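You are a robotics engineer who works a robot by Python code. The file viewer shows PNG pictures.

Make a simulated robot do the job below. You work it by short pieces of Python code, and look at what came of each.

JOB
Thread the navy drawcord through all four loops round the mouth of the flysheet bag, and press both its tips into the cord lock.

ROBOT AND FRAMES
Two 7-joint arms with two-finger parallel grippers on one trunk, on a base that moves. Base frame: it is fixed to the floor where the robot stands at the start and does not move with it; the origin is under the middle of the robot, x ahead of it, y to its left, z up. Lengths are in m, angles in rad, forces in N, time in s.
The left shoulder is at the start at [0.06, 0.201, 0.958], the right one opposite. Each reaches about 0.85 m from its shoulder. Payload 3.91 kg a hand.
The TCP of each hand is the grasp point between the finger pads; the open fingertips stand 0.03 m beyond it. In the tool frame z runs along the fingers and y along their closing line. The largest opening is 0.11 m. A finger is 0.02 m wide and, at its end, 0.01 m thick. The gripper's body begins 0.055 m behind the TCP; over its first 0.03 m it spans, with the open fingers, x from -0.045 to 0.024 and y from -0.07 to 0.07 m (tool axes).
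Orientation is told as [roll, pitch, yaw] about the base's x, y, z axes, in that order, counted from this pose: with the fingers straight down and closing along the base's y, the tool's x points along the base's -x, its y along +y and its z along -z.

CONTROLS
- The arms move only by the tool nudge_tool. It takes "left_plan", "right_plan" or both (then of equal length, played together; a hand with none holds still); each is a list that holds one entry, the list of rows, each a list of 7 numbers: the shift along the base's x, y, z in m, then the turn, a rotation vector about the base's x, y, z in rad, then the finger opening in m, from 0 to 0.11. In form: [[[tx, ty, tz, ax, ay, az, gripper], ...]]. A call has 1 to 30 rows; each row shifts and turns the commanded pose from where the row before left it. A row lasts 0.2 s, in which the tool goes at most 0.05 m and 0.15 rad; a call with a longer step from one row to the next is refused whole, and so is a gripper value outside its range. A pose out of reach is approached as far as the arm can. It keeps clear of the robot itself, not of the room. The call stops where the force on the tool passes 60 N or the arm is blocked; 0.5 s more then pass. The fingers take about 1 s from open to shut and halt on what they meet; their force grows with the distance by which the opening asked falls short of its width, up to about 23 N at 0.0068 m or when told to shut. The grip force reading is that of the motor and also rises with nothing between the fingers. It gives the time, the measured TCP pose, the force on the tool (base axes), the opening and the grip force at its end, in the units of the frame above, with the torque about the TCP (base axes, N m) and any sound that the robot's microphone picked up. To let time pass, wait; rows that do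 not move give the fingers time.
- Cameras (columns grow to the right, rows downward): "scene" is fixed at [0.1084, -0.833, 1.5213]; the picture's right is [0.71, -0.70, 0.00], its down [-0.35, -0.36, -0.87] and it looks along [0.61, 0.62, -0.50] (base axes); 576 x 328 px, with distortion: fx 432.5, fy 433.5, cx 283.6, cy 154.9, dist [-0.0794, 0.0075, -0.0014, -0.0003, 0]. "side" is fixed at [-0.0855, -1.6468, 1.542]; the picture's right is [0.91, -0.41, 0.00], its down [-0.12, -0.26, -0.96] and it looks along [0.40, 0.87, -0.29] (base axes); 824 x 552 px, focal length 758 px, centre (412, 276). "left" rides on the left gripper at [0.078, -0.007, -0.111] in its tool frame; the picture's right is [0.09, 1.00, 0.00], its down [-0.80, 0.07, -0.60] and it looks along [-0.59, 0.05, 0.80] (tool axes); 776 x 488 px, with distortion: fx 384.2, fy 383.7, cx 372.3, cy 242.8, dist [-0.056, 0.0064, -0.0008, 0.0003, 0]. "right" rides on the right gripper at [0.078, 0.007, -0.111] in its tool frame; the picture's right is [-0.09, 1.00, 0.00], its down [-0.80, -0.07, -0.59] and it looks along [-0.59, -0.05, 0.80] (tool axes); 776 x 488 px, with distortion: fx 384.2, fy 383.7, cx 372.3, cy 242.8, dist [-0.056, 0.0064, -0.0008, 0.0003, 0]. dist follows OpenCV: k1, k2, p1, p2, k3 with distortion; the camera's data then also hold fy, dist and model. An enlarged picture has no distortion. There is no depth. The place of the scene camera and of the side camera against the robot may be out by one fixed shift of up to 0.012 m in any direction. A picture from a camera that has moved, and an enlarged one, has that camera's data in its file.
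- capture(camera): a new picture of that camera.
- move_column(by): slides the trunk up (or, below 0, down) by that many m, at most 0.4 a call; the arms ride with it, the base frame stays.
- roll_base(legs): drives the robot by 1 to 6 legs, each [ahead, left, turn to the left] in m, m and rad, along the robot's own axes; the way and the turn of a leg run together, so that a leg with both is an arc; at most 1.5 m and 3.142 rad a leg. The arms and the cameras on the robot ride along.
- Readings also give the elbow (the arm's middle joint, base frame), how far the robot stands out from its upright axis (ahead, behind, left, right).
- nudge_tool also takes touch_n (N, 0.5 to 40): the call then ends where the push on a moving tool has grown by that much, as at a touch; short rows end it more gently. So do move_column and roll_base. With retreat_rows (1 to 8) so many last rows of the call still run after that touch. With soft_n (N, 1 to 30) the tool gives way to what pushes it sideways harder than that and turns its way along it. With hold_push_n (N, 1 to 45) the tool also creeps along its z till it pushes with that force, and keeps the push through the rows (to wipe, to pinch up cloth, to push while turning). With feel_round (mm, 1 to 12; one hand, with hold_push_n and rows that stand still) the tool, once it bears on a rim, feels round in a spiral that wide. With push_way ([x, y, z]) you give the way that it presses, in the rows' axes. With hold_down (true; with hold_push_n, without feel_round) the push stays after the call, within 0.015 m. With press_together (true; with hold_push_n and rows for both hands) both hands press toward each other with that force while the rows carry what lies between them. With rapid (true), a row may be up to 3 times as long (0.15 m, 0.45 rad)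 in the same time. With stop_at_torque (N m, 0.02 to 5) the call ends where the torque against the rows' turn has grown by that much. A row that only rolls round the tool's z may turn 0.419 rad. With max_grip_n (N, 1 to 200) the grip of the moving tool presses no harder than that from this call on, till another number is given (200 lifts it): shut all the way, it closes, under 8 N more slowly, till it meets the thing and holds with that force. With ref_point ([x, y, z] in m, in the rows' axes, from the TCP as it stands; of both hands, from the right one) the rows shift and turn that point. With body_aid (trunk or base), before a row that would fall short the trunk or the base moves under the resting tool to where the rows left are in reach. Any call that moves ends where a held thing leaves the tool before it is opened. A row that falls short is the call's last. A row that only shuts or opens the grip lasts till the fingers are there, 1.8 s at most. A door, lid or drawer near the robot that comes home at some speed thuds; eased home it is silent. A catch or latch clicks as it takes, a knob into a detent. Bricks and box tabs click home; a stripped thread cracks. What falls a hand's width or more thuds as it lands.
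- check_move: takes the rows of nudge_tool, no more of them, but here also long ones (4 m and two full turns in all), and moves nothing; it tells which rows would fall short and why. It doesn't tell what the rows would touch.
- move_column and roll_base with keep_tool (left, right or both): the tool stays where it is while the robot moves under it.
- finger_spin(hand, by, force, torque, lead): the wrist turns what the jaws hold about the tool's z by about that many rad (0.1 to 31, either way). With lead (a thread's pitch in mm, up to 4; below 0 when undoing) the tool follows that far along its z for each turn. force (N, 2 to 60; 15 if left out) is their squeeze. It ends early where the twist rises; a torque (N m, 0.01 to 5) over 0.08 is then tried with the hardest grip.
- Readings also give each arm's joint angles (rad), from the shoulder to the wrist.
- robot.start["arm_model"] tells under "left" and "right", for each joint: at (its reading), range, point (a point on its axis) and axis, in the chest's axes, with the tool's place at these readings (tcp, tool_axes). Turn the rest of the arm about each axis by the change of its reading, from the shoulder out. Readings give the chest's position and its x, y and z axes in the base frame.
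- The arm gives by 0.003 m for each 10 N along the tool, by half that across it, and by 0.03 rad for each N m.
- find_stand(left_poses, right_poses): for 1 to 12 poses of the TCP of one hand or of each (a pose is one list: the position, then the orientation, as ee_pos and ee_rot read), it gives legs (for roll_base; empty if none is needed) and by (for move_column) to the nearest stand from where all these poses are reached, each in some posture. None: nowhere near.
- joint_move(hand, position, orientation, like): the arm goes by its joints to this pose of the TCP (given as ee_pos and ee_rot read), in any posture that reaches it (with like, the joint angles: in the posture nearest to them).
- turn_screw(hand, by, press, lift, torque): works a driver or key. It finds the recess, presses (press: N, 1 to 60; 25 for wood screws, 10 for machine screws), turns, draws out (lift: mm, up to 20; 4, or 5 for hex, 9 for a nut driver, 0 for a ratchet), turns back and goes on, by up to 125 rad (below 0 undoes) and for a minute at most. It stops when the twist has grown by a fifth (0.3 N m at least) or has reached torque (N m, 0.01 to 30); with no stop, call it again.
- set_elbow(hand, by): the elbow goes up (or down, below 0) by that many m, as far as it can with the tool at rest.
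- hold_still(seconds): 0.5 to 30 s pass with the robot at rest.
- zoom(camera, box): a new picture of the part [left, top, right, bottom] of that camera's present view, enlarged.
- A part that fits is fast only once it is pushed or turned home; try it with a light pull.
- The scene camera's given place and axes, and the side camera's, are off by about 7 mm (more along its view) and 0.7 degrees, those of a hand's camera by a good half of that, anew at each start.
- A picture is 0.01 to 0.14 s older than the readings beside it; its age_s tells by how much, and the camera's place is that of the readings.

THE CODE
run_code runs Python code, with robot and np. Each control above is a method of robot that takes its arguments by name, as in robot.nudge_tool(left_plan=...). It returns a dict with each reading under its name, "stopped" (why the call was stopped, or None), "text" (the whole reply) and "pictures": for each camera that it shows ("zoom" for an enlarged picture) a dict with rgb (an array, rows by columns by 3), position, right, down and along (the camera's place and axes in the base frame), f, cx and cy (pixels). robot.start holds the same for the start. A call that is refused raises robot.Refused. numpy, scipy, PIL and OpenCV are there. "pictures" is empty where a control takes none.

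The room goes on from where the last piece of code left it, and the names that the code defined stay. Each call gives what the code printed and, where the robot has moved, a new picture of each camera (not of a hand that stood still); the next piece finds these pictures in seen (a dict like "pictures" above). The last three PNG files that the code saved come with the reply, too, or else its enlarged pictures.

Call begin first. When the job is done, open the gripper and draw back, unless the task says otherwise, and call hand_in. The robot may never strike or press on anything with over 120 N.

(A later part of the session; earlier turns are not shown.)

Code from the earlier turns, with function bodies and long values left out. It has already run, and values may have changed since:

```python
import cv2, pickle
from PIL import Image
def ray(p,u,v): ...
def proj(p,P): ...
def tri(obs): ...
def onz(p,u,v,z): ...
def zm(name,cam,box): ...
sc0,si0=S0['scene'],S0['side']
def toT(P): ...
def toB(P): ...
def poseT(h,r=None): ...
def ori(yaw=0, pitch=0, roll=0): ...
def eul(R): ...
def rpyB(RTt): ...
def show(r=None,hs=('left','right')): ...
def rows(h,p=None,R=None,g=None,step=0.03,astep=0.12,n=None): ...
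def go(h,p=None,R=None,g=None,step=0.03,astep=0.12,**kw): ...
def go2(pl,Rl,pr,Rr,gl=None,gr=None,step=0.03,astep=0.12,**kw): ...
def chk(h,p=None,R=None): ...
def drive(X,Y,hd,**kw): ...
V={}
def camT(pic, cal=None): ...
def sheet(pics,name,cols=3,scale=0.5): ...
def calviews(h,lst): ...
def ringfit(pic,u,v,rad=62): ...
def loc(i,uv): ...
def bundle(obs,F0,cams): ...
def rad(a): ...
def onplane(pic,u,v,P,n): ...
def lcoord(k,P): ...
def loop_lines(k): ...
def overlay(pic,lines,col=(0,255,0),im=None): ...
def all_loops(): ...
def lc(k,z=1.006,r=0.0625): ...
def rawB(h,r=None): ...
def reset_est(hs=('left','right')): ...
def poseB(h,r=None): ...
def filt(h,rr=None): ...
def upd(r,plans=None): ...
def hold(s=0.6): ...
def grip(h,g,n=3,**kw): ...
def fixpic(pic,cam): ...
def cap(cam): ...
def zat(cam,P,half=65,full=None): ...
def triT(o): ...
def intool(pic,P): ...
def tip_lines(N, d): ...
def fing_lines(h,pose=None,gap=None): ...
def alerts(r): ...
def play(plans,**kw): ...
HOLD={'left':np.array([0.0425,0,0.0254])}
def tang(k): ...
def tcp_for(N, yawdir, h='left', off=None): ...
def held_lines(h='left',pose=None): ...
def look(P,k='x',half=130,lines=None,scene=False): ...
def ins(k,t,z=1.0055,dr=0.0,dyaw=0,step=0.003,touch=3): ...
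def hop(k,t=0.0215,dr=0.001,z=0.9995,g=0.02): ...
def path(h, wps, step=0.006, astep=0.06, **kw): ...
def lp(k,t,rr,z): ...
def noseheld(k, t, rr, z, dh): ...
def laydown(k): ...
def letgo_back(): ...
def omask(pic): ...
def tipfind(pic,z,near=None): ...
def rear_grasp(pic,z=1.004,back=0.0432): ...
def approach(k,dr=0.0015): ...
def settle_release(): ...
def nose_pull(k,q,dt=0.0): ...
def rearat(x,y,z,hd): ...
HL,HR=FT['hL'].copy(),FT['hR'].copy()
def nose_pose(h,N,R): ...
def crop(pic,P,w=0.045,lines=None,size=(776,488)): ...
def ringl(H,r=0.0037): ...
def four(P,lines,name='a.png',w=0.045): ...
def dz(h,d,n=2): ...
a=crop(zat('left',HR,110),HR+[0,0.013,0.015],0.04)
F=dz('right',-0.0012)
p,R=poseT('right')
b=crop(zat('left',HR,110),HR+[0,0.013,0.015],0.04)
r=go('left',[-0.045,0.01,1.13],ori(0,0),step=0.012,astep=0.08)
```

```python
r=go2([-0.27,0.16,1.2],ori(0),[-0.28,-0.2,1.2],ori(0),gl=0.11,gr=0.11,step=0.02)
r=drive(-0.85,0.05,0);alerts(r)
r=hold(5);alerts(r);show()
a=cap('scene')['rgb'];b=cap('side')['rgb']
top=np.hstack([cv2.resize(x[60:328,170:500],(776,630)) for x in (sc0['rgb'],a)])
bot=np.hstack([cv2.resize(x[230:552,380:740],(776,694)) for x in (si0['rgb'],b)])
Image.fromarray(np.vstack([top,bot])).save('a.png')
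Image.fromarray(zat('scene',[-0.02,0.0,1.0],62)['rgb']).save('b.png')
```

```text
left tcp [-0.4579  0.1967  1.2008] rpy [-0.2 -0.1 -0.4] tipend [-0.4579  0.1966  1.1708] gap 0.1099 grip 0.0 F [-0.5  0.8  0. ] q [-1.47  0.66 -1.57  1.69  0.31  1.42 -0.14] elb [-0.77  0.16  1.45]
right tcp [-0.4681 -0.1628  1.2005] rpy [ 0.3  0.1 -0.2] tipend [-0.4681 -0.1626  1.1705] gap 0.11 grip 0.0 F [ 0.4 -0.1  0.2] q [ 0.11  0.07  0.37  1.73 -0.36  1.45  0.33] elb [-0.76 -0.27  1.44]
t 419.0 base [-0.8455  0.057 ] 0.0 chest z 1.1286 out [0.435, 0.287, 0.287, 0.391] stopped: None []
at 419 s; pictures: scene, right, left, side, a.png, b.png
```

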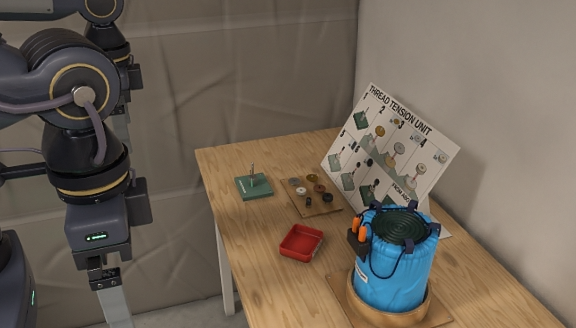

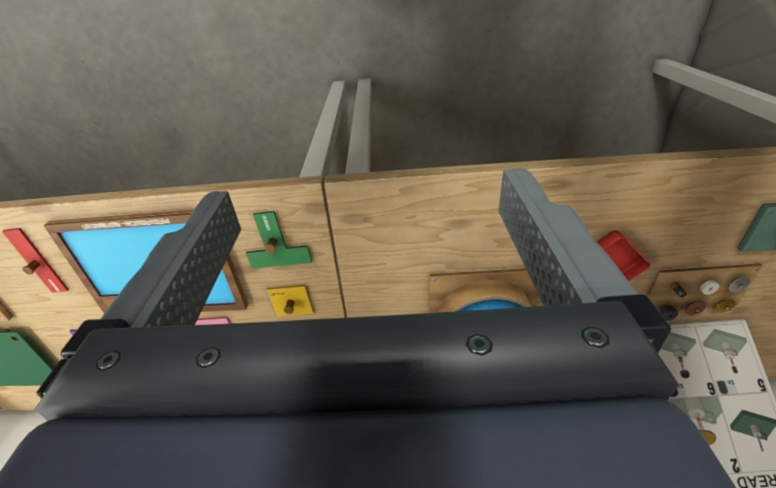

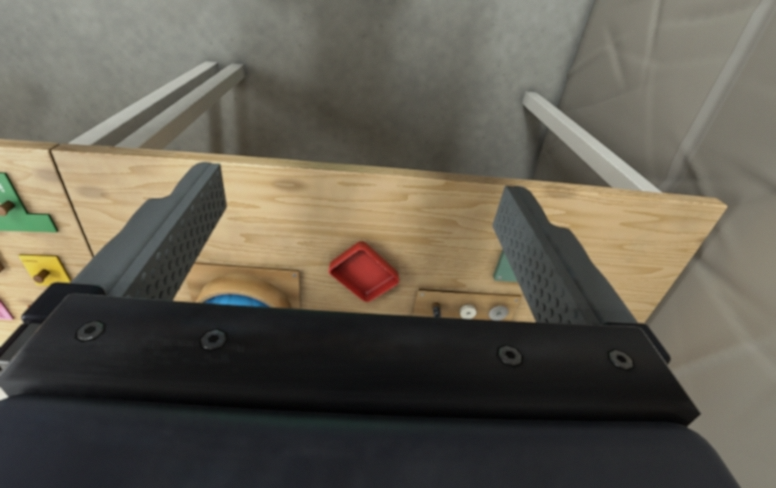

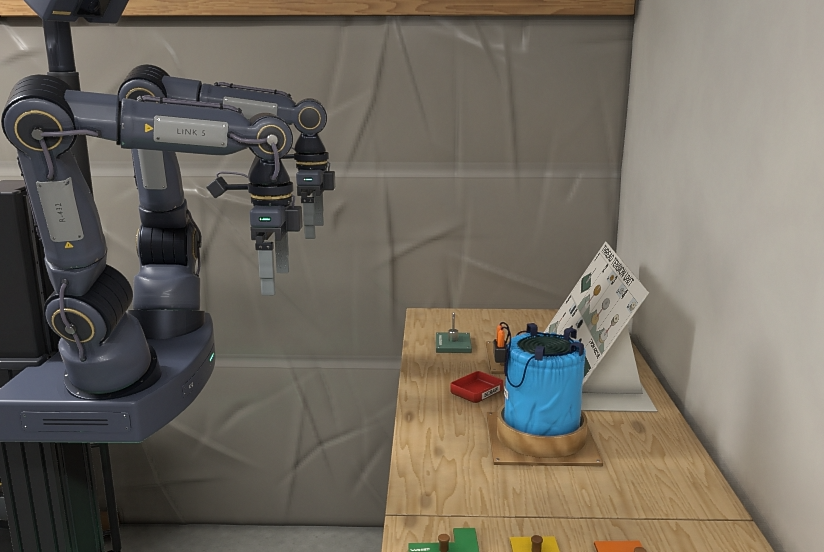

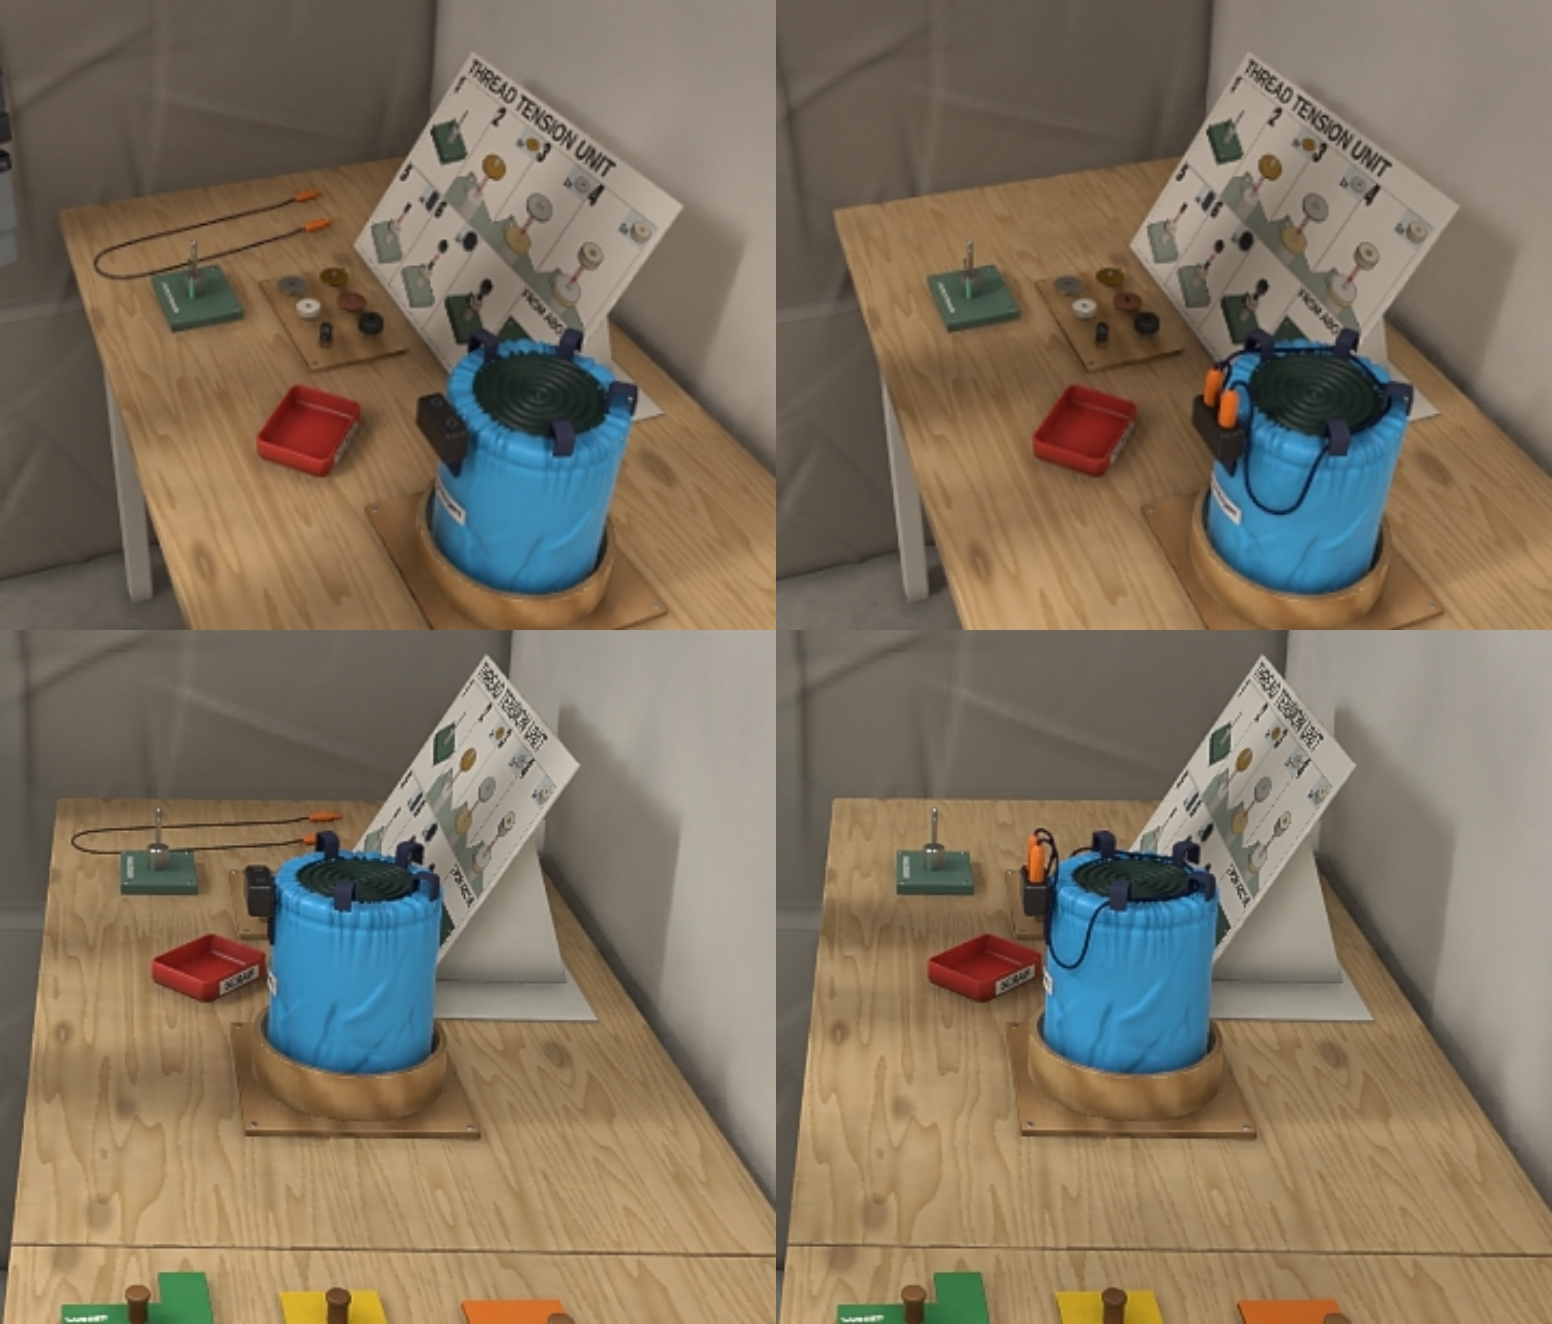

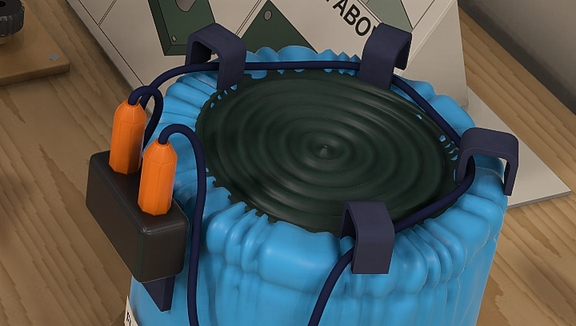

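Request:
hand_in()

```text
Handed in.
```

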